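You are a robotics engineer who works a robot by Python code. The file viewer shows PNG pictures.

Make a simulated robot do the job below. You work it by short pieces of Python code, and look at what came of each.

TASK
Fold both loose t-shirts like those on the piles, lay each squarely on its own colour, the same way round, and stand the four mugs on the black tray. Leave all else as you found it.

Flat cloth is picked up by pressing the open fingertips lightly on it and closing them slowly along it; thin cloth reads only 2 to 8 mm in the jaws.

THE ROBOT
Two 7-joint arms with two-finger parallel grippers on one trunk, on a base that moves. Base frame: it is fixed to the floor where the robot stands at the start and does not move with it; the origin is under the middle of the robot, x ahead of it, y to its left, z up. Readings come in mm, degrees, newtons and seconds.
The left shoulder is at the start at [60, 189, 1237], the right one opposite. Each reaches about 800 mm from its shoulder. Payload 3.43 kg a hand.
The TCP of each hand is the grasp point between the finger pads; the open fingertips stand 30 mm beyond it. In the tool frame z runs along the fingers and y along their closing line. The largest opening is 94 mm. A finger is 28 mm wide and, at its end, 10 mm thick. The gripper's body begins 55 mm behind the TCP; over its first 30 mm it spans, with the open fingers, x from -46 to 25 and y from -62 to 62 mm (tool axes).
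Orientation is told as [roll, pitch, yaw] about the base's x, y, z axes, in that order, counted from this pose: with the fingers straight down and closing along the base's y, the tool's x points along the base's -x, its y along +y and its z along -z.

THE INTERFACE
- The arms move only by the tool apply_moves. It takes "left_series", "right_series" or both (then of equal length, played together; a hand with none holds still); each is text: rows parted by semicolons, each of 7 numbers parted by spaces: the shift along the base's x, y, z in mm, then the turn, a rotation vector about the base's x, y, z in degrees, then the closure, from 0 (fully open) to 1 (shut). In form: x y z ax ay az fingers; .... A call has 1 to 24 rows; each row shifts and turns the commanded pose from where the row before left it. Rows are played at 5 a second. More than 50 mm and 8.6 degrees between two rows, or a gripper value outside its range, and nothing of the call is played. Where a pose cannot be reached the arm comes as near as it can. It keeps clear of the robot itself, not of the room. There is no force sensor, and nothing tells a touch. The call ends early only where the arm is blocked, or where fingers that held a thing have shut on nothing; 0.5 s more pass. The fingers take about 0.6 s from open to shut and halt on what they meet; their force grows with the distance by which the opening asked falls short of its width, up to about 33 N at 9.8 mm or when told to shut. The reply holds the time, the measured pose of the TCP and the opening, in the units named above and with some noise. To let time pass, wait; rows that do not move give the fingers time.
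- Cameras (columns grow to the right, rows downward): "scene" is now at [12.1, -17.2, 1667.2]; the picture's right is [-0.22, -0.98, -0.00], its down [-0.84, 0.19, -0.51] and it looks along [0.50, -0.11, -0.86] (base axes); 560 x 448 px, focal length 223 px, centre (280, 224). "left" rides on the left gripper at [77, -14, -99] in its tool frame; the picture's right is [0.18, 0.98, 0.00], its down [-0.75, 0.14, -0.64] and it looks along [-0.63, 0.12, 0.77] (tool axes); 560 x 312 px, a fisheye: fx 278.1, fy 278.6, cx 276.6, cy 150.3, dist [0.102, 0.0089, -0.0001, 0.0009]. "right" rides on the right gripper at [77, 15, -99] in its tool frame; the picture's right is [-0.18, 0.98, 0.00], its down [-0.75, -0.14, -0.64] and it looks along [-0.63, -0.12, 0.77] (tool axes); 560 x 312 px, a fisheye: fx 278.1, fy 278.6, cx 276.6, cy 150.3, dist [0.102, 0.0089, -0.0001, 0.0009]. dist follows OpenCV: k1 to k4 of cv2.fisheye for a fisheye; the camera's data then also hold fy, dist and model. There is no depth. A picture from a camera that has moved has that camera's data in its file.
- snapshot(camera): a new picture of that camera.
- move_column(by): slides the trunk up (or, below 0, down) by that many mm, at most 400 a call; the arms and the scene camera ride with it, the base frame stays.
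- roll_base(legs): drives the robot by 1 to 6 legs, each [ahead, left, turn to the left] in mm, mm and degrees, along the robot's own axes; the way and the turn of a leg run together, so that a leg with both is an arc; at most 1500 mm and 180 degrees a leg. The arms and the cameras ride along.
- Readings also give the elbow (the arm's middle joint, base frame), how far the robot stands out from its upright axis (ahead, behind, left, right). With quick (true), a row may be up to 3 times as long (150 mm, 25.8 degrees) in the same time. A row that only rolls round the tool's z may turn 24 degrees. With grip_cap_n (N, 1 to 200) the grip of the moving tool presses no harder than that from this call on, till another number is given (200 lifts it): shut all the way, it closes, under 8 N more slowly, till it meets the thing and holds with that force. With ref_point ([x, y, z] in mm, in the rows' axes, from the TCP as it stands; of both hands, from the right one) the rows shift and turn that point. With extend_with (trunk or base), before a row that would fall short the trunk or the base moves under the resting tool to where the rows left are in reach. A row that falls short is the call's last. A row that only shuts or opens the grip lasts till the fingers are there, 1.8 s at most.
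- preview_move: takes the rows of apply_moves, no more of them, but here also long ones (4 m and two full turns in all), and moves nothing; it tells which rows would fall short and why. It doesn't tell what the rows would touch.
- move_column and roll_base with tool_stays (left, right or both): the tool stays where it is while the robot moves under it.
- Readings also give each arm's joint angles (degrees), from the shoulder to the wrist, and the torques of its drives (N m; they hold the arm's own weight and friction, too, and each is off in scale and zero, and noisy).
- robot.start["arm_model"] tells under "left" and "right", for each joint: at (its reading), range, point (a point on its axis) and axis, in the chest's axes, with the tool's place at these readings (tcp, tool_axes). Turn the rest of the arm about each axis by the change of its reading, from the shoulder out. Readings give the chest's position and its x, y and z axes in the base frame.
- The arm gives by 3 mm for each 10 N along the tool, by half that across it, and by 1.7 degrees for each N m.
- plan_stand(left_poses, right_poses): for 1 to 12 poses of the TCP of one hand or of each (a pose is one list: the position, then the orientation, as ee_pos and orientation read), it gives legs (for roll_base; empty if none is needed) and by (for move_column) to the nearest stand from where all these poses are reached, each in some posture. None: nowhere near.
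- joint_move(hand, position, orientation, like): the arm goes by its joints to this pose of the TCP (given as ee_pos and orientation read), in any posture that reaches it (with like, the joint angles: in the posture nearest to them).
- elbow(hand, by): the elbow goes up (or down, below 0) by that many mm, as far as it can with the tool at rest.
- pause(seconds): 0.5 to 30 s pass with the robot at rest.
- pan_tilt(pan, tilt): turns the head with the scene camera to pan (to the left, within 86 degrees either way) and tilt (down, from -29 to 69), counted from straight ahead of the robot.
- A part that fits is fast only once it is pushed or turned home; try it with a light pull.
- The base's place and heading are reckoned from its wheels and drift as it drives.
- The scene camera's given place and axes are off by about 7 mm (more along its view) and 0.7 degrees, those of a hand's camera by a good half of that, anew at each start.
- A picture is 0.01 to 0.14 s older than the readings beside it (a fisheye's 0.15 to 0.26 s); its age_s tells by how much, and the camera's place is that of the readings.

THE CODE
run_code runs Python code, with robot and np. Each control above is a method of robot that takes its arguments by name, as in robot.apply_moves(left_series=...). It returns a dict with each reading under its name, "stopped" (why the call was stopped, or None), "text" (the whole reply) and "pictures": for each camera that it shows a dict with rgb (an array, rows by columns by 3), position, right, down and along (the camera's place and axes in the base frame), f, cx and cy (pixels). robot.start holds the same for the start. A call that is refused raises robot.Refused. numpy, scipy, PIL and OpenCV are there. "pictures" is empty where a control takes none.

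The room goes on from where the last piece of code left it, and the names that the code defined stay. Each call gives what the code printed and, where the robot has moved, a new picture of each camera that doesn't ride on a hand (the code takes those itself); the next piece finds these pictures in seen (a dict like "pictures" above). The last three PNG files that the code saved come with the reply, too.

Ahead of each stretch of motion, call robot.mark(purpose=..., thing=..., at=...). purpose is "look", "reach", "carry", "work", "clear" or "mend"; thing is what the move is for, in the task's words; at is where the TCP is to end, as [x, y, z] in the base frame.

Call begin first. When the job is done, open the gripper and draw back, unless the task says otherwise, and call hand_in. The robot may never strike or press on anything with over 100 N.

Request:
begin()

```text
The code runs in /workdir/runs/start0.
time: 0.0
left_ee_pos: [416.1, -3.3, 1055.1]
left_orientation: [0.1, -0.2, -0.2]
left_opening: 94.1
left_joint angles: [-28.4, 29.3, 17.0, 98.1, -0.3, 35.3, 28.4]
left_joint torques: [0.59, -18.81, -10.14, -2.21, 0.33, 0.1, 0.12]
left_elbow: [250.1, 85.8, 1461.1]
right_ee_pos: [309.9, -341.3, 1014.0]
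right_orientation: [-0.2, 0.0, -0.4]
right_opening: 94.1
right_joint angles: [31.2, 12.1, 37.8, 112.8, -0.5, 17.0, -30.4]
right_joint torques: [-0.16, -10.37, -6.82, -2.11, -0.03, 0.06, 0.05]
right_elbow: [211.9, -281.0, 1467.9]
trunk travel left (down, up): [-809.0, 181.0]
robot x, y, heading: [-0.0, 1.5, 0.1]
stands out: [470.0, 230.0, 280.0, 400.0]
chest position: [1.6, -1.3, 1237.1]
chest axes: [[1.0, 0.0, -0.0014], [0.0, 1.0, 0.001], [0.0014, -0.001, 1.0]]
head pan, tilt: [-12.5, 59.4]
at 0 s; pictures: scene
```

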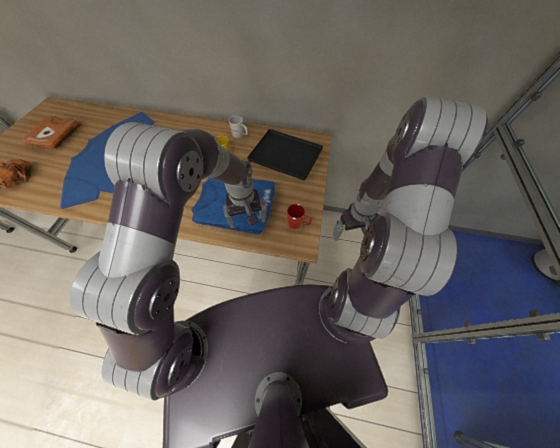

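```python
import numpy as np, cv2, json
from PIL import Image
s=robot.start
for k,v in s.items():
    if k not in('pictures','text'): print(k, v)
print({c:{k:v for k,v in p.items() if k!='rgb'} for c,p in s['pictures'].items()})
def save(p,name,scale=2,crop=None):
    im=p['rgb'] if isinstance(p,dict) else p
    if crop: im=im[crop[1]:crop[3],crop[0]:crop[2]]
    im=cv2.resize(im,None,fx=scale,fy=scale,interpolation=cv2.INTER_CUBIC)
    Image.fromarray(im).save(name)
save(s['pictures']['scene'],'a.png',4,(0,80,360,280))
l=robot.snapshot(camera='left'); r=robot.snapshot(camera='right')
print(l.keys())
save(l['pictures']['left'],'l.png'); save(r['pictures']['right'],'r.png')
```

```text
stopped None
time 0.0
left_ee_pos [416.1, -3.3, 1055.1]
left_orientation [0.1, -0.2, -0.2]
left_opening 94.1
left_joint angles [-28.4, 29.3, 17.0, 98.1, -0.3, 35.3, 28.4]
left_joint torques [0.59, -18.81, -10.14, -2.21, 0.33, 0.1, 0.12]
left_elbow [250.1, 85.8, 1461.1]
right_ee_pos [309.9, -341.3, 1014.0]
right_orientation [-0.2, 0.0, -0.4]
right_opening 94.1
right_joint angles [31.2, 12.1, 37.8, 112.8, -0.5, 17.0, -30.4]
right_joint torques [-0.16, -10.37, -6.82, -2.11, -0.03, 0.06, 0.05]
right_elbow [211.9, -281.0, 1467.9]
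trunk travel left (down, up) [-809.0, 181.0]
robot x, y, heading [-0.0, 1.5, 0.1]
stands out [470.0, 230.0, 280.0, 400.0]
chest position [1.6, -1.3, 1237.1]
chest axes [[1.0, 0.0, -0.0014], [0.0, 1.0, 0.001], [0.0014, -0.001, 1.0]]
head pan, tilt [-12.5, 59.4]
arm_model {'left': {'at': [-28.39, 29.29, 16.99, 98.12, -0.29, 35.33, 28.38], 'range': [[-129.0, 129.0], [-18.0, 155.0], [-26.0, 95.0], [2.0, 147.0], [-164.0, 164.0], [-115.0, 55.0], [-172.0, 172.0]], 'point': [[58.5, 190.0, -99.7], [58.3, 190.1, 0.3], [126.5, 153.3, 138.9], [248.4, 87.5, 223.8], [317.6, 50.0, 173.7], [412.0, -1.0, 24.4], [412.4, -1.1, -45.6]], 'axis': [[-0.0014, 0.001, 1.0], [0.4754, 0.8797, -0.0003], [0.4754, 0.8797, -0.0003], [0.4754, 0.8797, -0.0003], [-0.5132, 0.2776, 0.8121], [0.479, 0.8778, 0.0027], [-0.0069, 0.0007, 1.0]], 'slides': [False, False, False, False, False, False, False], 'tcp': [413.4, -1.2, -180.6], 'tool_axes': [[-1.0, 0.0042, -0.0069], [0.0042, 1.0, -0.0007], [0.0069, -0.0007, -1.0]]}, 'right': {'at': [31.22, 12.13, 37.84, 112.81, -0.49, 17.05, -30.41], 'range': [[-129.0, 129.0], [-18.0, 155.0], [-26.0, 95.0], [2.0, 147.0], [-164.0, 164.0], [-115.0, 55.0], [-172.0, 172.0]], 'point': [[58.5, -187.7, -99.3], [58.3, -187.6, 0.7], [86.6, -204.7, 156.0], [209.6, -279.2, 231.8], [259.9, -309.7, 159.4], [306.7, -338.1, -16.1], [306.9, -338.4, -86.1]], 'axis': [[0.0014, -0.001, -1.0], [0.5184, 0.8552, -0.0002], [0.5184, 0.8552, -0.0002], [0.5184, 0.8552, -0.0002], [0.2544, -0.1544, -0.9547], [0.5114, 0.8593, -0.0027], [0.0027, -0.0047, -1.0]], 'slides': [False, False, False, False, False, False, False], 'tcp': [307.2, -339.1, -221.1], 'tool_axes': [[-1.0, 0.0061, -0.0027], [0.0062, 1.0, -0.0047], [0.0027, -0.0047, -1.0]]}}
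{'scene': {'position': array([  12.1,  -17.2, 1667.2]), 'right': array([-2.162e-01, -9.764e-01, -7.000e-04]), 'down': array([-0.8411,  0.1866, -0.5076]), 'along': array([ 0.4957, -0.1091, -0.8616]), 'f': 223.0, 'cx': 280.0, 'cy': 224.0, 'age_s': 0.04}, 'right': {'position': array([ 231.9, -325.7, 1112.9]), 'right': array([ 0.1882,  0.9822, -0.0021]), 'down': array([ 0.7527, -0.1429,  0.6427]), 'along': array([ 0.6309, -0.1225, -0.7662]), 'f': 278.1, 'cx': 276.6, 'cy': 150.3, 'fy': 278.6, 'dist': array([ 1.02e-01,  8.90e-03, -1.00e-04,  9.00e-04]), 'model': 'fisheye', 'age_s': 0.229}, 'left': {'position': array([ 338.3,  -17.6, 1154.4]), 'right': array([-0.182 ,  0.9833,  0.0011]), 'down': array([0.751 , 0.1382, 0.6457]), 'along': array([ 0.6348,  0.1183, -0.7636]), 'f': 278.1, 'cx': 276.6, 'cy': 150.3, 'fy': 278.6, 'dist': array([ 1.02e-01,  8.90e-03, -1.00e-04,  9.00e-04]), 'model': 'fisheye', 'age_s': 0.181}}
dict_keys(['stopped', 'text', 'taken', 'pictures'])
at 0 s; pictures: a.png, l.png, r.png
```

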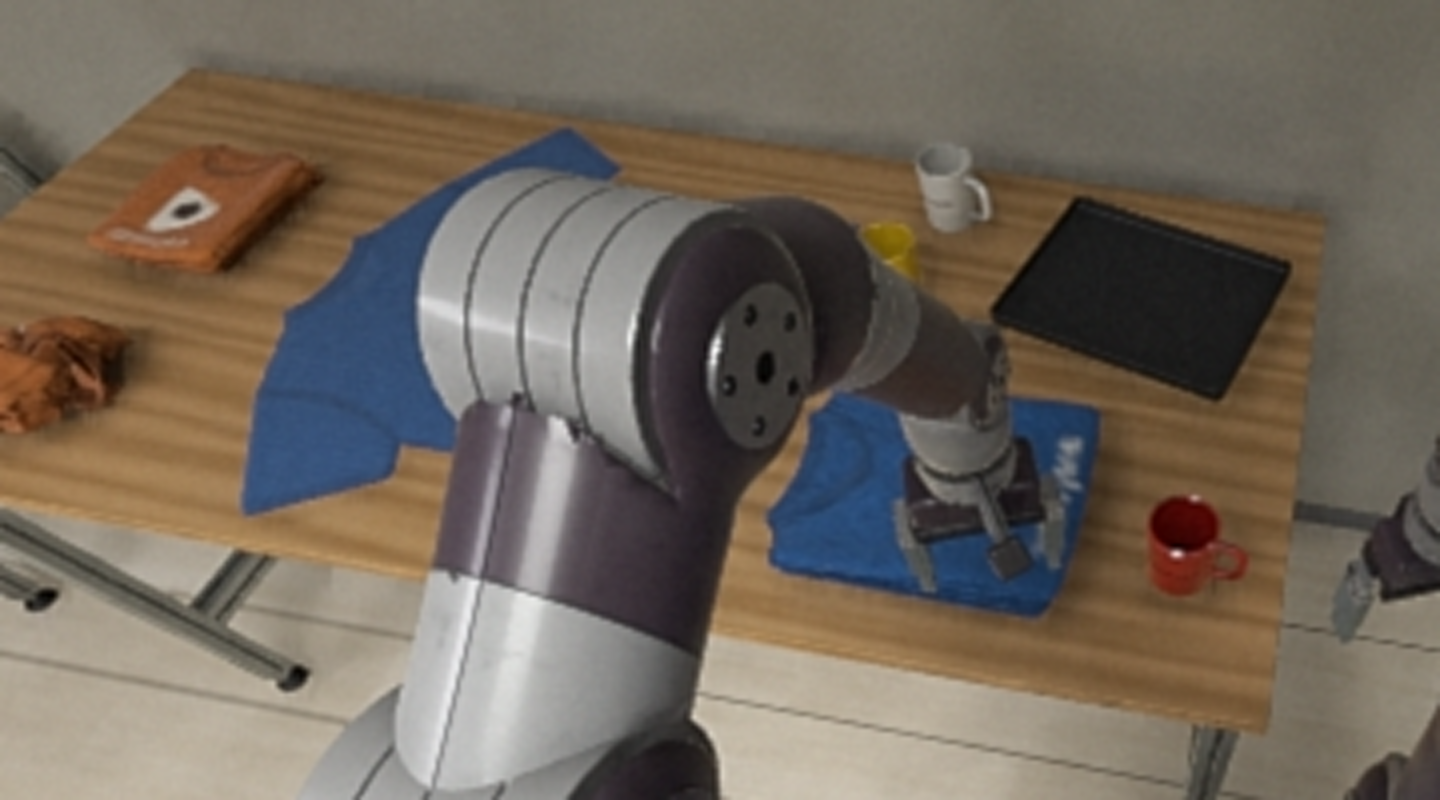

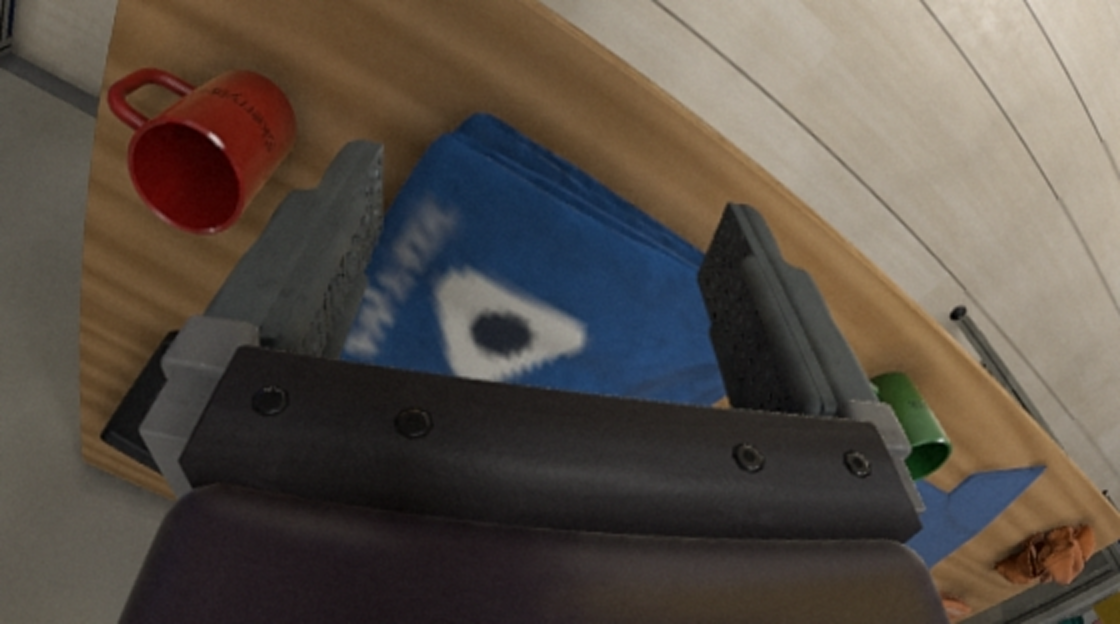

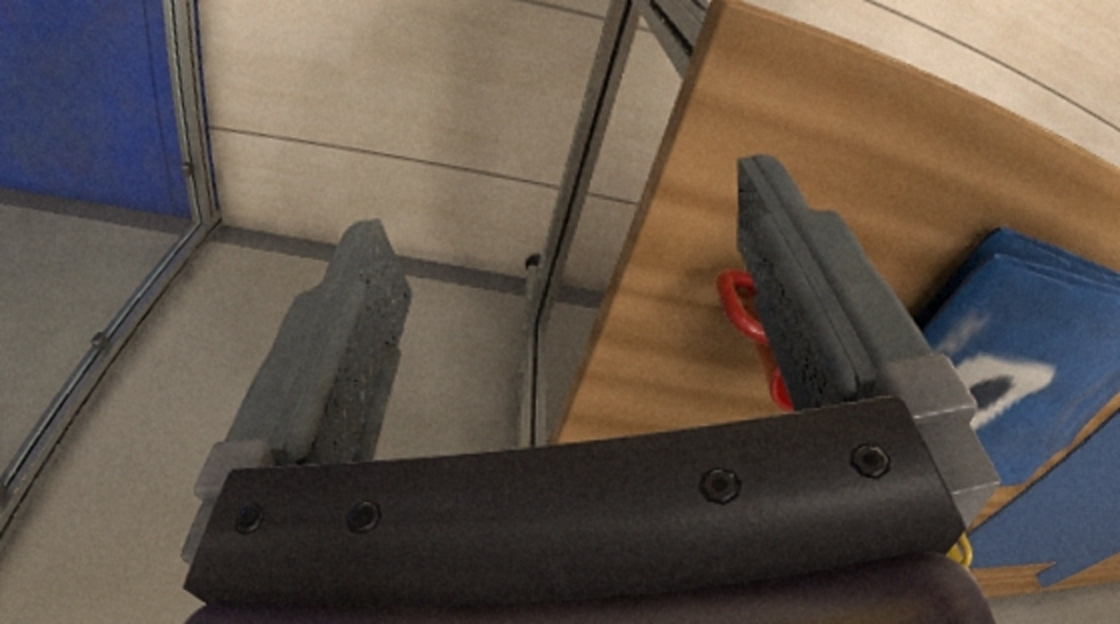

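```python
def ray(p,u,v):
    if p.get('model')=='fisheye':
        x=(u-p['cx'])/p['f']; y=(v-p['cy'])/p['fy']
        td=np.hypot(x,y); k=p['dist']; t=td
        for _ in range(30):
            f=t*(1+k[0]*t**2+k[1]*t**4+k[2]*t**6+k[3]*t**8)-td
            df=1+3*k[0]*t**2+5*k[1]*t**4+7*k[2]*t**6+9*k[3]*t**8
            t-=f/df
        sc=np.sin(t)/max(td,1e-9)
        d=np.array([x*sc,y*sc,np.cos(t)])
    else:
        d=np.array([(u-p['cx'])/p['f'],(v-p['cy'])/p['f'],1.0])
    w=d[0]*np.array(p['right'])+d[1]*np.array(p['down'])+d[2]*np.array(p['along'])
    return np.array(p['position'],float),w/np.linalg.norm(w)
def onz(p,u,v,z):
    o,d=ray(p,u,v); return o+d*(z-o[2])/d[2]
def proj(p,X):
    X=np.asarray(X,float); d=X-np.array(p['position'])
    x=d@np.array(p['right']); y=d@np.array(p['down']); z=d@np.array(p['along'])
    if p.get('model')=='fisheye':
        r=np.hypot(x,y); t=np.arctan2(r,z); k=p['dist']
        td=t*(1+k[0]*t**2+k[1]*t**4+k[2]*t**6+k[3]*t**8)
        sc=td/np.maximum(r,1e-9)
        return np.stack([p['cx']+p['f']*x*sc,p['cy']+p['fy']*y*sc],-1)
    z=np.where(z>1,z,np.nan)
    return np.stack([p['cx']+p['f']*x/z,p['cy']+p['f']*y/z],-1)
def tri(*obs):
    A=np.zeros((3,3));b=np.zeros(3);R=[]
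    for p,u,v in obs:
        o,d=ray(p,u,v); M=np.eye(3)-np.outer(d,d); A+=M;b+=M@o;R.append((o,d))
    X=np.linalg.solve(A,b)
    return X.round(1),[round(float(np.linalg.norm(np.cross(X-o,d))),1) for o,d in R]
S0=s['pictures']['scene'];L0=l['pictures']['left'];R0=r['pictures']['right']
def sc(u,v): return (S0,u/4-0.375,80+v/4-0.375)
print('table near right',tri(sc(1268,722),(R0,725/2,0/2)))
print('table far right',tri(sc(1326,215),(L0,82/2,462/2)))
print('pile corner',tri(sc(1040,612),(L0,480/2,116/2),(R0,1000/2,230/2)))
print('red rim',tri(sc(1185,522),(L0,186/2,175/2)))
print('sleeve',tri(sc(245,515),(L0,1046/2,466/2)))
print('tray',tri(sc(1290,266),(L0,102/2,438/2)))
```

```text
table near right (array([ 307.7, -240.7,  789.1]), [5.6, 5.6])
table far right (array([1016.7, -543.4,  826. ]), [5.4, 5.4])
pile corner (array([478.9, -34.2, 810.7]), [5.3, 5.1, 2.6])
red rim (array([ 495.4, -190.6,  908.5]), [3.0, 3.0])
sleeve (array([843.2, 884.8, 779.2]), [4.5, 4.5])
tray (array([ 907. , -450.7,  843.3]), [5.2, 5.2])
at 0 s; pictures: none, as the robot has not moved
```

```python
def ortho(p,z,x0,x1,y0,y1,res=2.0,grid=100,name=None,T=None):
    # up = +x, left = +y ; T maps (x,y)-> base xy
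    xs=np.arange(x1,x0,-res); ys=np.arange(y1,y0,-res)
    Y,X=np.meshgrid(ys,xs)
    if T is not None: X,Y=T(X,Y)
    P=np.stack([X,Y,np.full_like(X,z)],-1)
    uv=proj(p,P).astype(np.float32)
    uv=np.nan_to_num(uv,nan=-10)
    im=cv2.remap(p['rgb'],uv[...,0],uv[...,1],cv2.INTER_CUBIC)
    if grid:
        ov=im.copy()
        for gx in np.arange(np.ceil(x0/grid)*grid,x1,grid):
            r_=int(round((x1-gx)/res)); cv2.line(ov,(0,r_),(im.shape[1],r_),(255,255,255),1)
        for gy in np.arange(np.ceil(y0/grid)*grid,y1,grid):
            c_=int(round((y1-gy)/res)); cv2.line(ov,(c_,0),(c_,im.shape[0]),(255,255,255),1)
        im=cv2.addWeighted(ov,0.3,im,0.7,0)
        for gx in np.arange(np.ceil(x0/grid)*grid,x1,grid):
            r_=int(round((x1-gx)/res)); cv2.putText(im,str(int(gx)),(2,r_-2),0,0.4,(255,255,0),1)
        for gy in np.arange(np.ceil(y0/grid)*grid,y1,grid):
            c_=int(round((y1-gy)/res)); cv2.putText(im,str(int(gy)),(c_+2,12),0,0.4,(255,255,0),1)
    if name: Image.fromarray(im).save(name)
    return im
ortho(S0,800,-200,2000,-900,1900,2.2,200,'o.png');
save(S0,'a.png',2.5)
```

```text
at 0 s; pictures: o.png, a.png
```

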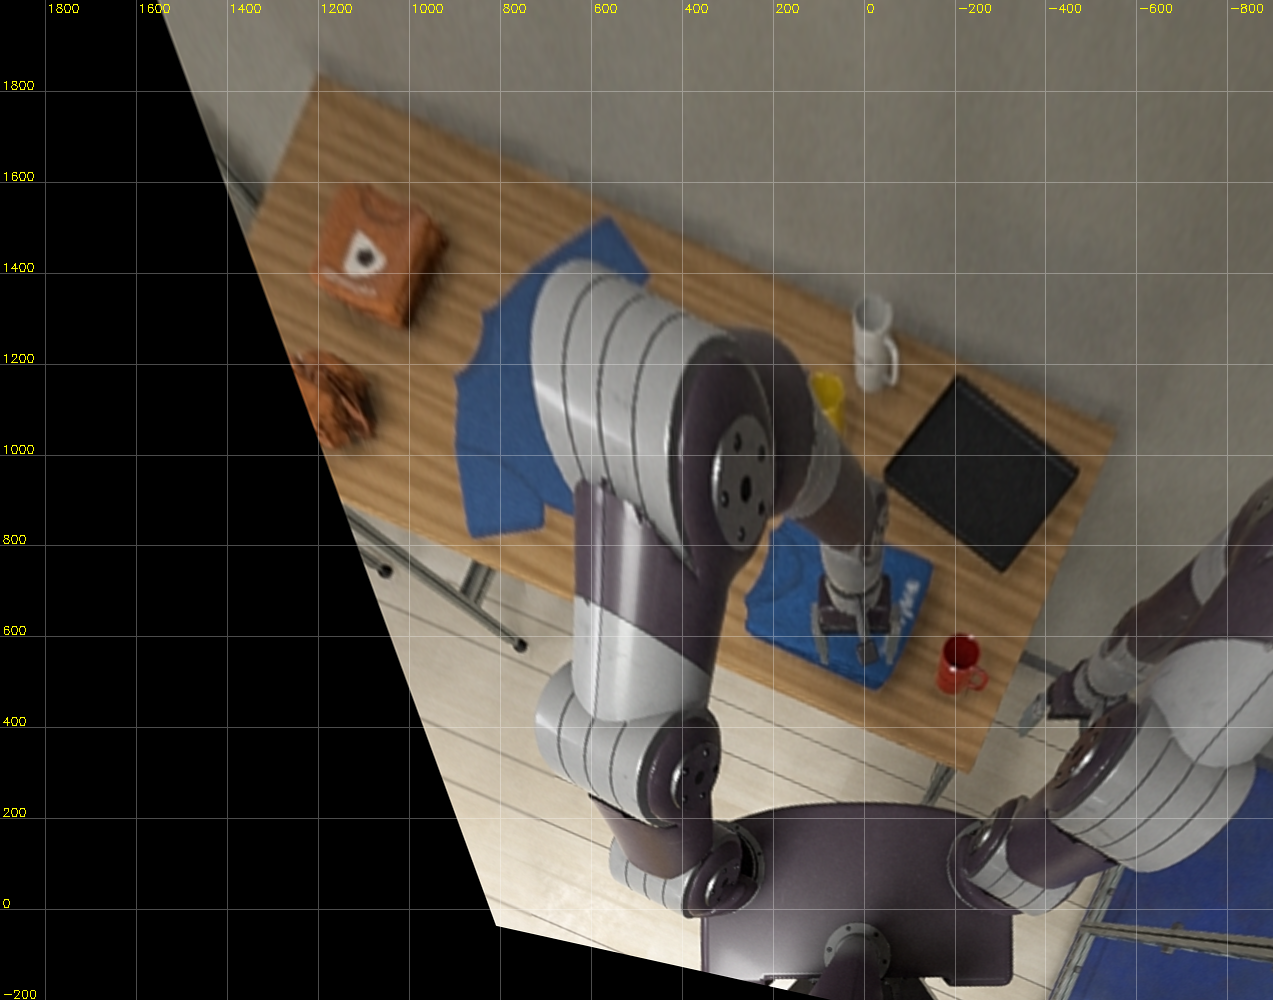

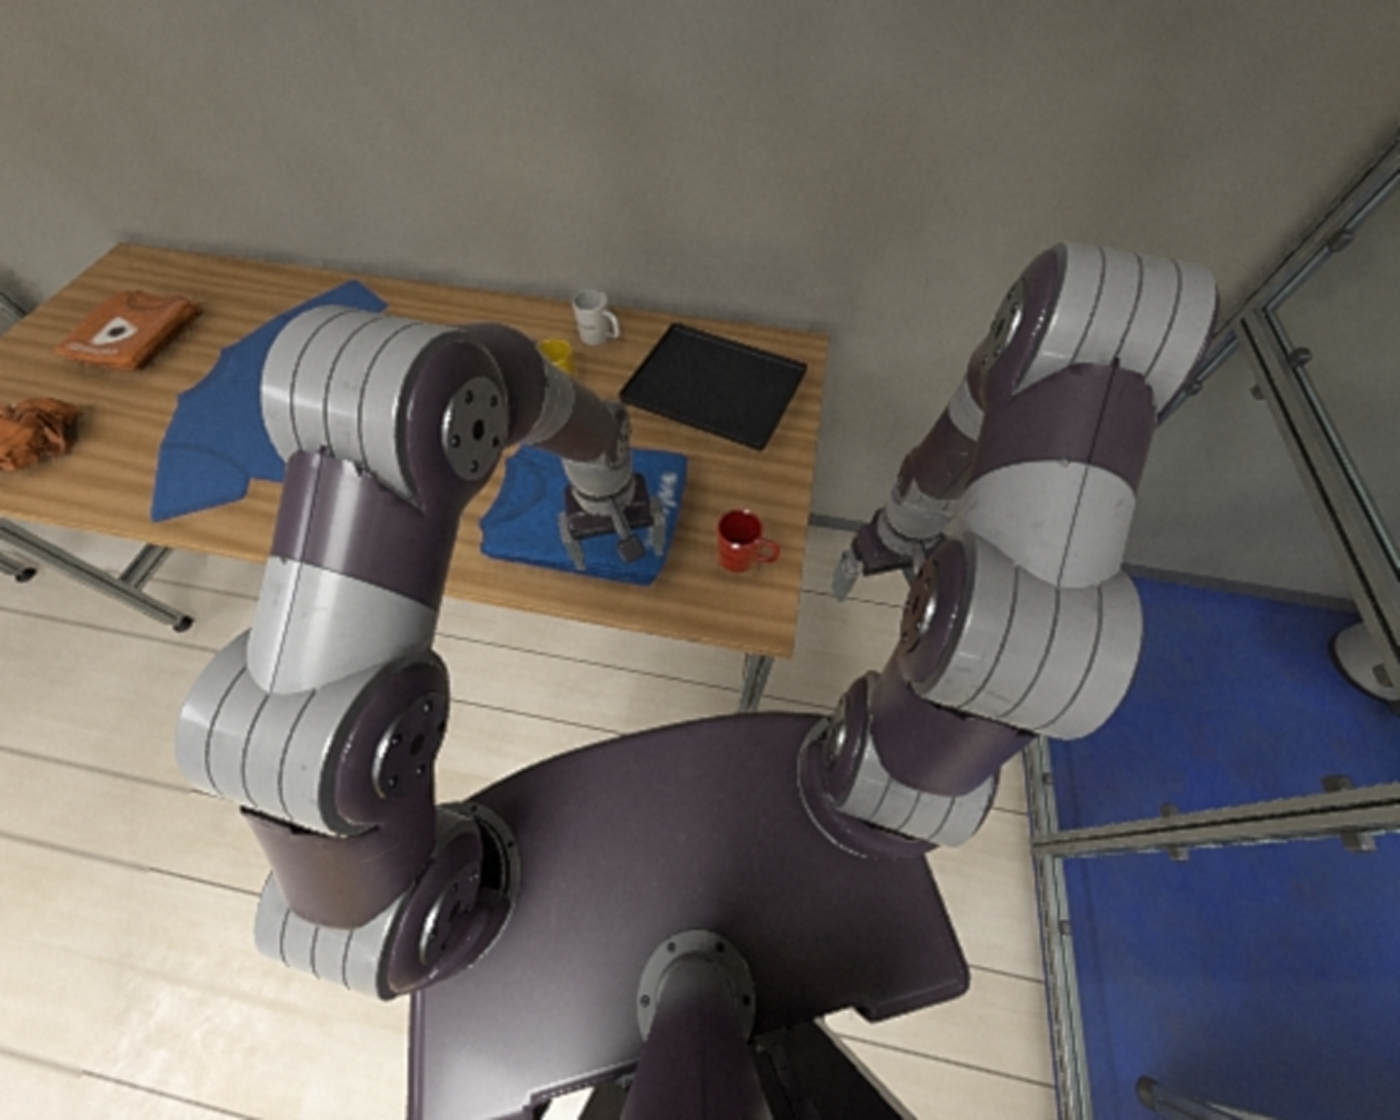

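```python
TH=np.radians(-23.6); O=np.array([300.,-235.])
def t2b(a,b): return O[0]+a*np.cos(TH)-b*np.sin(TH), O[1]+a*np.sin(TH)+b*np.cos(TH)
def b2t(x,y):
    dx=x-O[0];dy=y-O[1]
    return dx*np.cos(TH)+dy*np.sin(TH), -dx*np.sin(TH)+dy*np.cos(TH)
ortho(S0,800,-700,1000,-600,2100,2.0,100,'o.png',T=t2b)
ortho(L0,800,-700,1000,-600,2100,2.0,100,'o2.png',T=t2b)
print(b2t(0,0), b2t(*onz(L0,447,190,800)[:2]), b2t(*onz(L0,462,228,900)[:2]))
save(L0,'l.png',6,(400,140,560,312))
```

```text
(np.float64(-368.99084151954224), np.float64(95.24053168005783)) (np.float64(84.98222645775945), np.float64(743.9292809218665)) (np.float64(89.46490907360231), np.float64(728.0642663753314))
at 0 s; pictures: o.png, o2.png, l.png
```

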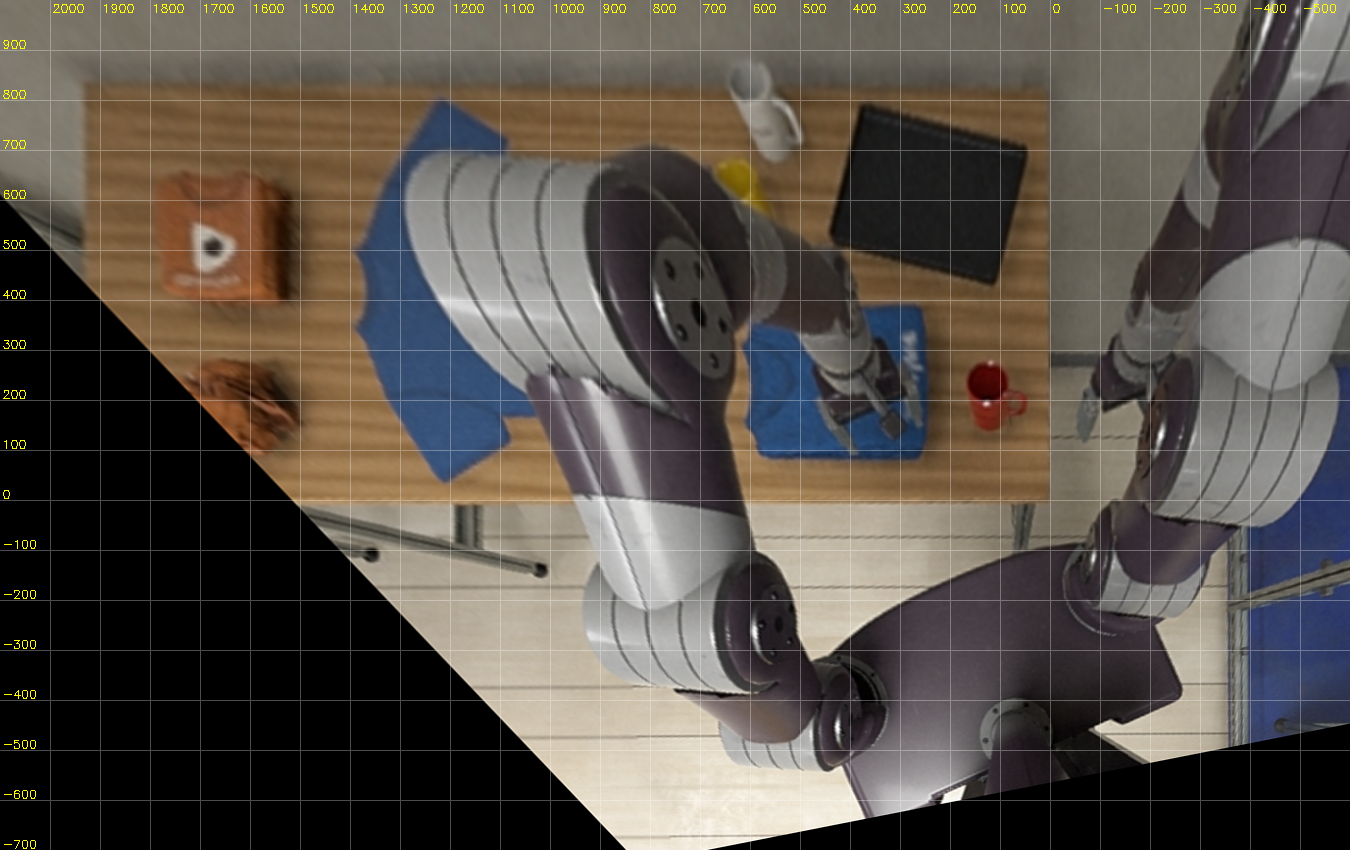

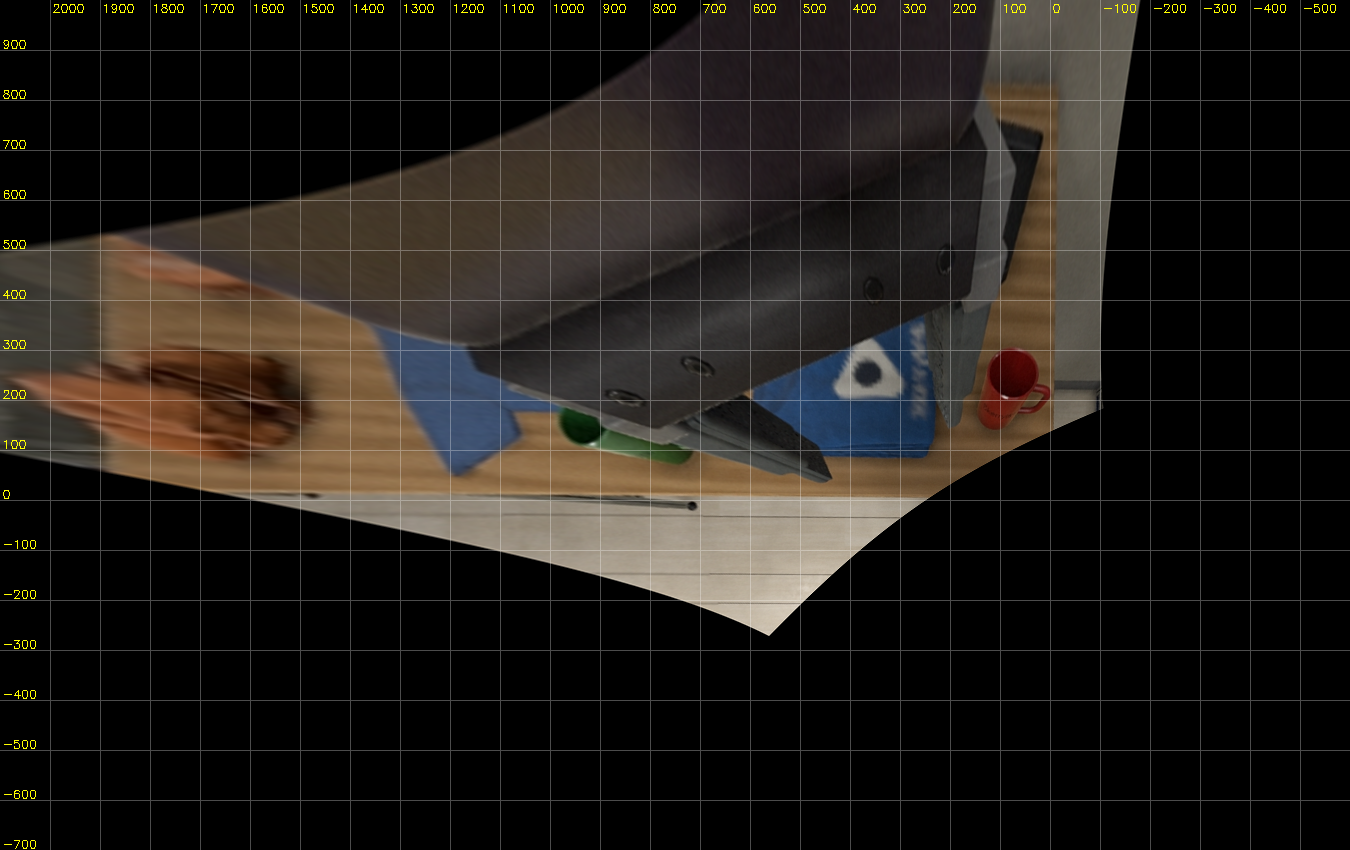

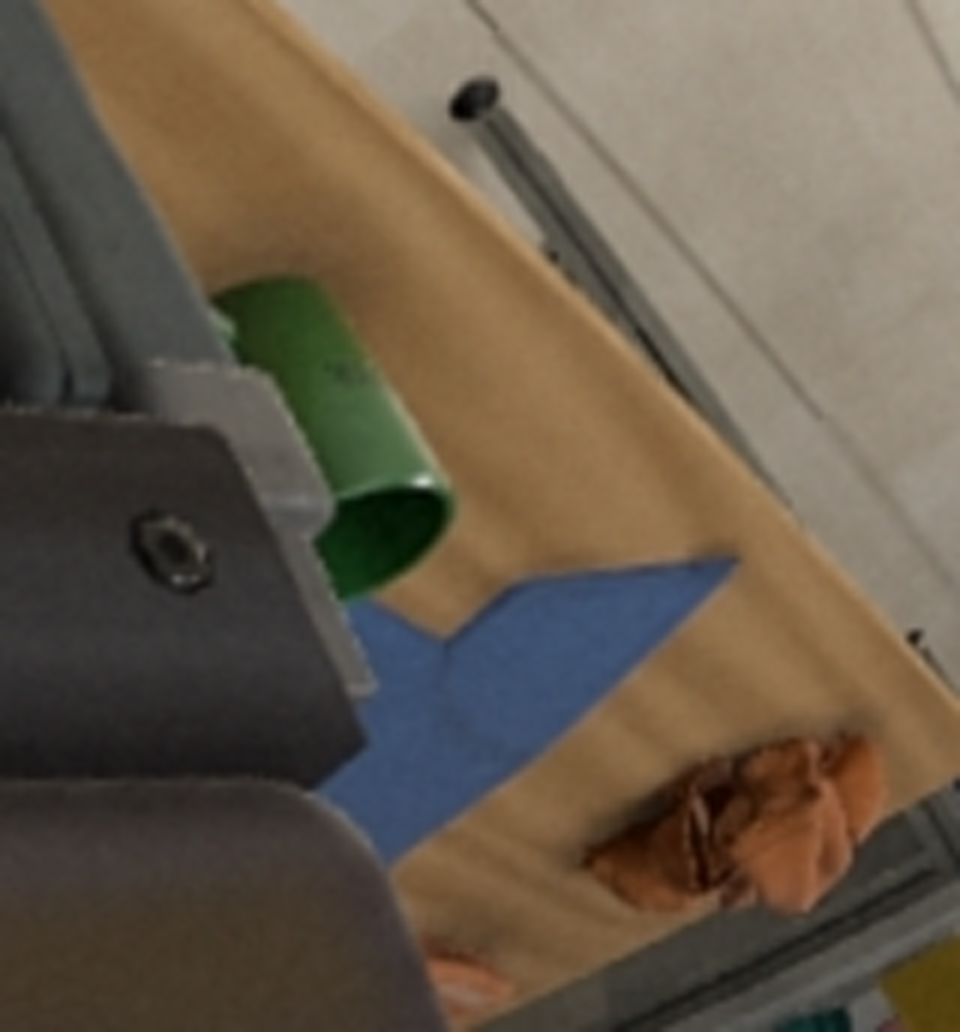

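```python
ortho(S0,20,-1000,1200,-1200,2600,3.0,200,'o.png',T=t2b)
ortho(L0,20,-1000,1200,-1200,2600,3.0,200,'o2.png',T=t2b)
ortho(R0,20,-1000,1200,-1200,2600,3.0,200,'o3.png',T=t2b)
```

```text
at 0 s; pictures: o.png, o2.png, o3.png
```

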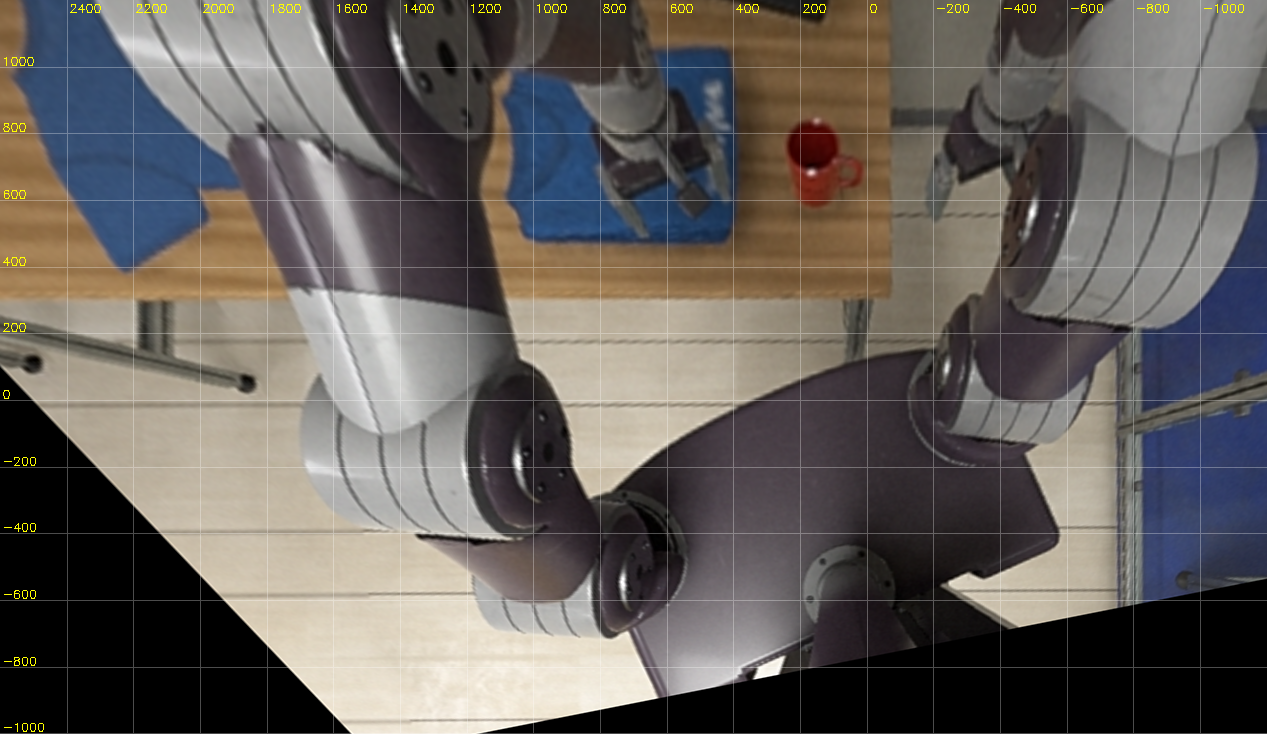

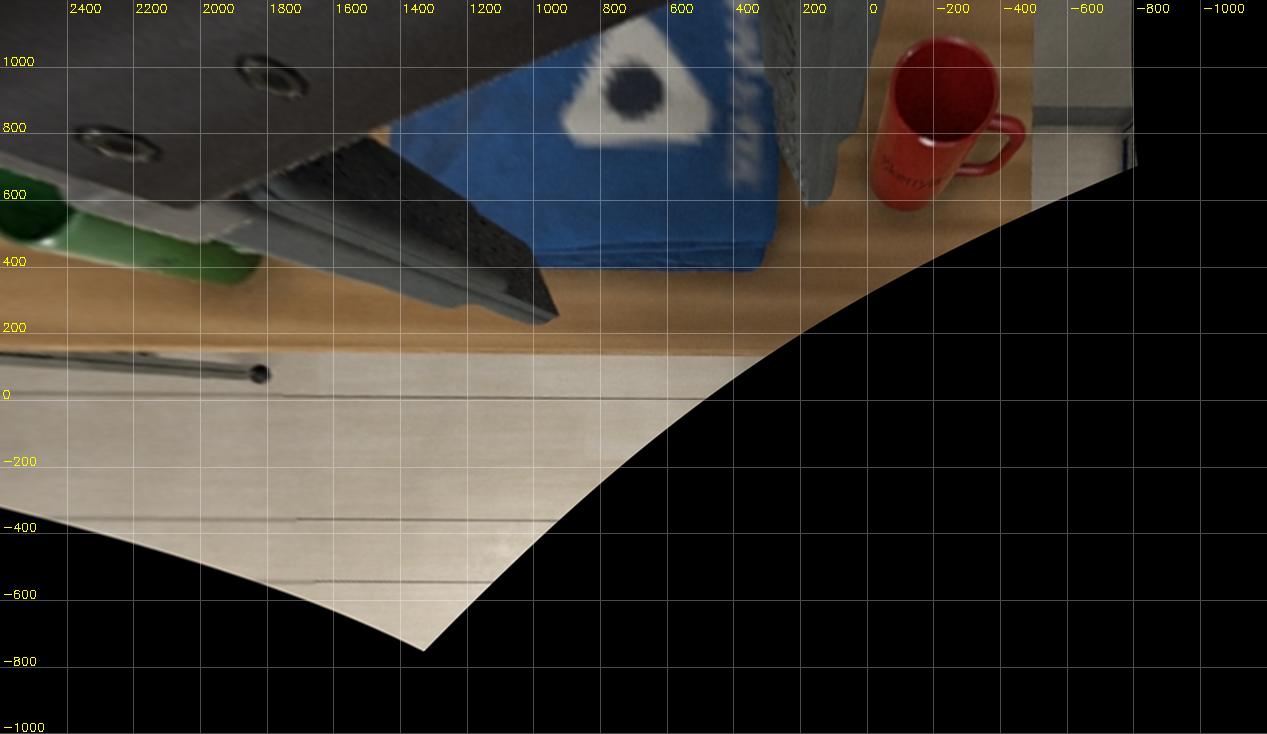

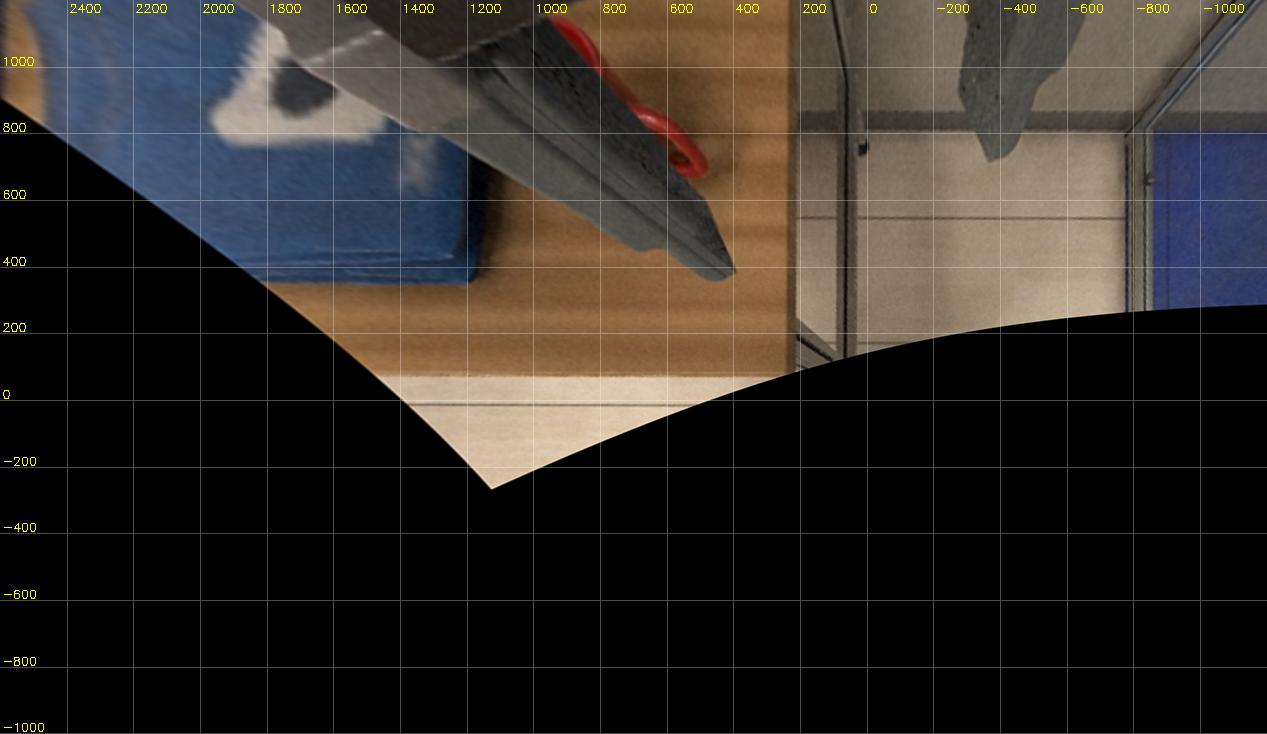

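```python
ortho(S0,1130,-300,300,-400,400,0.8,50,'o.png')
from scipy.spatial.transform import Rotation as Rot
AM=s['arm_model']
def fk(hand,q):
    m=AM[hand]; R=np.eye(3); t=np.zeros(3); pts=[]
    for i in range(7):
        p=np.array(m['point'][i]); ax=np.array(m['axis'][i]); ax=ax/np.linalg.norm(ax)
        pts.append(R@p+t)
        Ri=Rot.from_rotvec(ax*np.radians(q[i]-m['at'][i])).as_matrix()
        t=t+R@(p-Ri@p); R=R@Ri
    return R@np.array(m['tcp'])+t, R@np.array(m['tool_axes']).T, np.array(pts)
for q in ([0,0,0,0,0,0,0],[0,90,0,0,0,0,0],[0,90,0,2,0,-90,0]):
    p,R,pts=fk('left',q); print(q,p.round(),R.round(2).tolist(),pts.round().tolist())
print(robot.preview_move(left_series='200 300 -225 0 0 0 0')['text'])
print(robot.preview_move(left_series='300 190 -225 0 0 0 0')['text'])
```

```text
[0, 0, 0, 0, 0, 0, 0] [ 57. 191. 793.] [[1.0, -0.0, -0.0], [0.0, 1.0, 0.0], [0.0, -0.0, 1.0]] [[58.0, 190.0, -100.0], [58.0, 190.0, 0.0], [58.0, 190.0, 159.0], [93.0, 190.0, 318.0], [58.0, 190.0, 404.0], [57.0, 191.0, 588.0], [57.0, 191.0, 658.0]]
[0, 90, 0, 0, 0, 0, 0] [851. 190.   1.] [[0.0, -0.0, 1.0], [-0.0, 1.0, 0.0], [-1.0, -0.0, 0.0]] [[58.0, 190.0, -100.0], [58.0, 190.0, 0.0], [217.0, 190.0, 0.0], [376.0, 190.0, -34.0], [462.0, 190.0, 1.0], [646.0, 190.0, 1.0], [716.0, 190.0, 1.0]]
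[0, 90, 0, 2, 0, -90, 0] [654. 190. 197.] [[1.0, -0.0, 0.03], [0.0, 1.0, 0.0], [-0.03, -0.0, 1.0]] [[58.0, 190.0, -100.0], [58.0, 190.0, 0.0], [217.0, 190.0, 0.0], [376.0, 190.0, -34.0], [464.0, 190.0, -2.0], [647.0, 190.0, -8.0], [650.0, 190.0, 62.0]]
left hand would fall short: row 1 (row 1: joint 6 at its end (1 is at the shoulder); short by 13.0 mm and 0.0 degrees; no clear posture reaches the last pose from here; it does with the base 100.0 mm ahead and 0.0 to the left; it does with the tool turned by [21.0, -21.0, 0.0] degrees about the base axes; with extend_with the robot looks for a place from which the rows are in reach)
left hand would fall short: row 1 (row 1: joint 6 at its end (1 is at the shoulder); short by 130.0 mm and 0.0 degrees; no clear posture reaches the last pose from here; it does with the base 200.0 mm ahead and 0.0 to the left; with extend_with the robot looks for a place from which the rows are in reach)
at 0 s; pictures: scene, o.png
```

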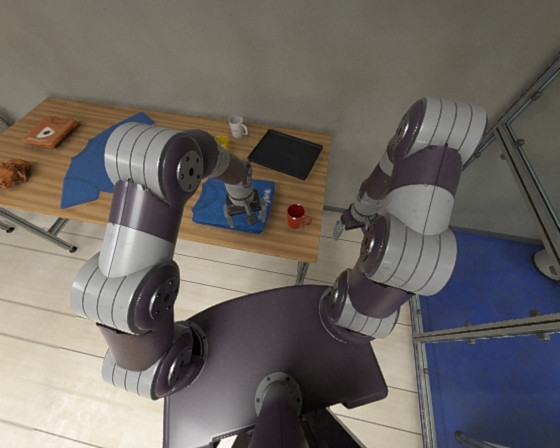

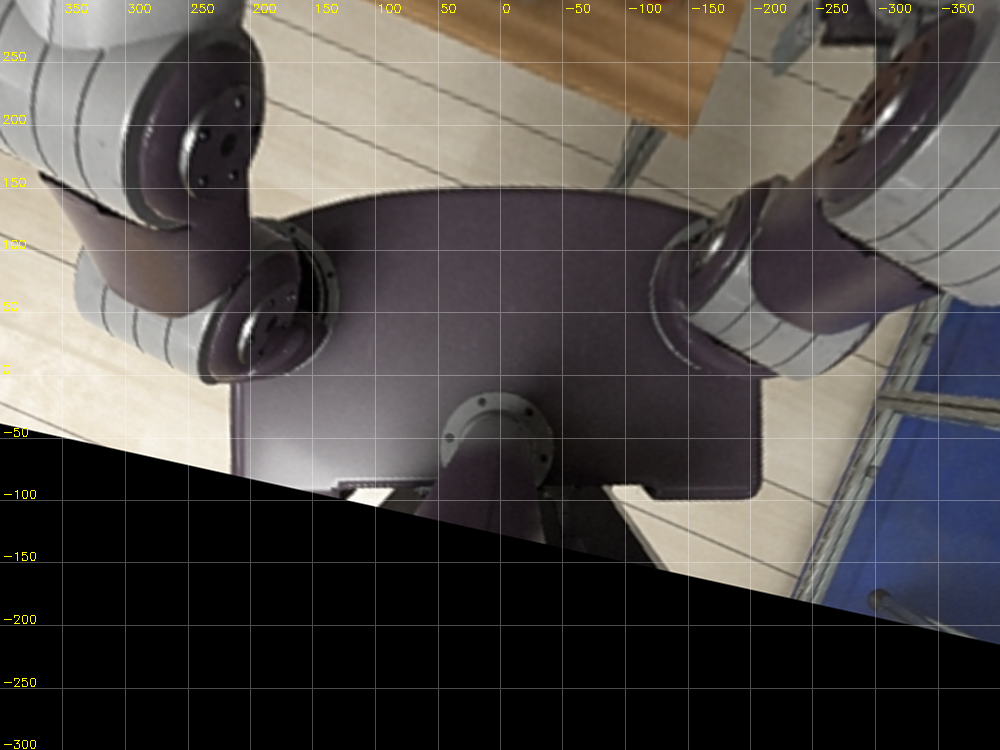

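```python
R0m=np.diag([-1.,1,-1])
ST={}   # last readings
CMD={}
def upd(r,hands=('left','right'),setcmd=True):
    for k,v in r.items():
        if k not in('pictures','text'): ST[k]=v
    if setcmd:
        for h in hands:
            g=CMD[h][2] if h in CMD else 0.0
            CMD[h]=[np.array(ST[h+'_ee_pos'],float),Rot.from_euler('xyz',ST[h+'_orientation'],degrees=True),g]
upd(s)
def Pb(a,b,z): x,y=t2b(a,b); return np.array([x,y,z],float)
def Pt(P): a,b=b2t(P[0],P[1]); return np.array([a,b,P[2]])
def Rt(yaw=0,tilt=0,tdir=0):
    # table-frame orientation: yaw about z, then fingers leaned by tilt toward direction tdir (deg, 0=+a, 90=+b)
    ax=np.array([np.sin(np.radians(tdir)),-np.cos(np.radians(tdir)),0])
    return Rot.from_rotvec([0,0,TH])*Rot.from_rotvec(ax*np.radians(tilt))*Rot.from_rotvec([0,0,np.radians(yaw)])
def show():
    for h in('left','right'):
        R=Rot.from_rotvec([0,0,-TH])*Rot.from_euler('xyz',ST[h+'_orientation'],degrees=True)
        print(h,'tab',Pt(ST[h+'_ee_pos']).round(1),R.as_euler('xyz',degrees=True).round(1),'open',ST[h+'_opening'],'q',ST[h+'_joint angles'])
    x,y,hd=ST['robot x, y, heading']
    print('base tab',np.round(b2t(x,y),1),round(hd-np.degrees(TH),1),'chest z',ST['chest position'][2],'t',ST['time'],'stopped',ST['stopped'],'out',ST['stands out'])
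def rows_from(h,poses):
    p,R,g=CMD[h]; out=[]
    for (p1,R1,g1) in poses:
        d=p1-p; rv=(R1*R.inv()).as_rotvec(degrees=True)
        out.append(' '.join('%.2f'%x for x in (*d,*rv))+' %.3f'%g1); p,R=p1,R1
    return out
def play(L=None,Rr=None,preview=False,**kw):
    seq={h:v for h,v in(('left',L),('right',Rr)) if v}
    n=len(next(iter(seq.values())))
    assert all(len(v)==n for v in seq.values())
    if preview:
        idx=sorted(set(np.linspace(0,n-1,min(n,24)).round().astype(int)))
        r=robot.preview_move(**{h+'_series':'; '.join(rows_from(h,[v[i] for i in idx])) for h,v in seq.items()})
        print(r['text']); return r
    nch=int(np.ceil(n/24)); sz=int(np.ceil(n/nch))
    for i in range(0,n,sz):
        r=robot.apply_moves(**{h+'_series':'; '.join(rows_from(h,v[i:i+sz])) for h,v in seq.items()},**kw)
        upd(r,setcmd=False)
        for h,v in seq.items(): CMD[h]=list(v[i:i+sz][-1])
        bad=r['stopped'] or any(np.linalg.norm(np.array(ST[h+'_ee_pos'])-CMD[h][0])>15 for h in seq)
        if bad:
            print('!!',r['text']); upd(r,hands=tuple(seq)); raise RuntimeError('stopped')
    return r
def ease(t): return 0.5*t+0.5*(3*t*t-2*t**3)
def lin(A,B,n,e=False):
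    rv=(B[1]*A[1].inv()).as_rotvec(); out=[]
    for i in range(1,n+1):
        t=ease(i/n) if e else i/n
        out.append((A[0]+(B[0]-A[0])*t,Rot.from_rotvec(rv*t)*A[1],A[2]+(B[2]-A[2])*t))
    return out
def nsteps(A,B,v=45,w=8):
    return max(1,int(np.ceil(max(np.linalg.norm(B[0]-A[0])/v,np.degrees((B[1]*A[1].inv()).magnitude())/w))))
def path(Lw=None,Rw=None,v=45,w=8):
    ws={h:x for h,x in(('left',Lw),('right',Rw)) if x}
    m=len(next(iter(ws.values()))); cur={h:CMD[h] for h in ws}; out={'left':[],'right':[]}
    vs=v if np.ndim(v) else [v]*m
    for i in range(m):
        n=max(nsteps(cur[h],ws[h][i],vs[i],w) for h in ws)
        for h in ws: out[h]+=lin(cur[h],ws[h][i],n); cur[h]=ws[h][i]
    return out['left'] or None,out['right'] or None
def go(Lw=None,Rw=None,v=45,w=8,**kw): return play(*path(Lw,Rw,v,w),**kw)
def drive(a,b,hd=0,**kw):
    x,y,h0=ST['robot x, y, heading']; X,Y=t2b(a,b); dh=np.degrees(TH)+hd-h0
    d=np.array([X-x,Y-y]); hm=np.radians(h0+dh/2); c,s_=np.cos(hm),np.sin(hm)
    k=1 if abs(dh)<1e-3 else np.radians(dh/2)/np.sin(np.radians(dh/2))
    leg=[float(k*(c*d[0]+s_*d[1])),float(k*(-s_*d[0]+c*d[1])),float(dh)]
    r=robot.roll_base(legs=[leg],**kw); upd(r); return r
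def snap(c): return robot.snapshot(camera=c)['pictures'][c]
robot.mark(purpose='look',thing='shirts and mugs',at=[290,370,1040])
go(Lw=[(np.array([290,370,1040.]),CMD['left'][1],0)])
r=drive(-340,640)
r=robot.pan_tilt(pan=5,tilt=52); upd(r)
show()
S1=snap('scene')
ortho(S1,800,-100,900,-100,2000,1.5,100,'o.png',T=t2b); save(S1,'a.png',2.5)
```

```text
left tab [ -43.3 1015.6 1040.3] [ 0.  -0.4 -1.1] open 94.1 q [38.8, 13.9, 26.9, 119.6, 0.8, 19.2, -39.9]
right tab [ -31.8  303.6 1014.4] [-0.2  0.1 -1.1] open 94.1 q [31.2, 12.2, 37.8, 112.7, -0.4, 17.2, -30.4]
base tab [-337.1  649.5] -0.6 chest z 1237.2 t 7.4 stopped None out [360.0, 260.0, 430.0, 400.0]
at 7 s; pictures: scene, o.png, a.png
```

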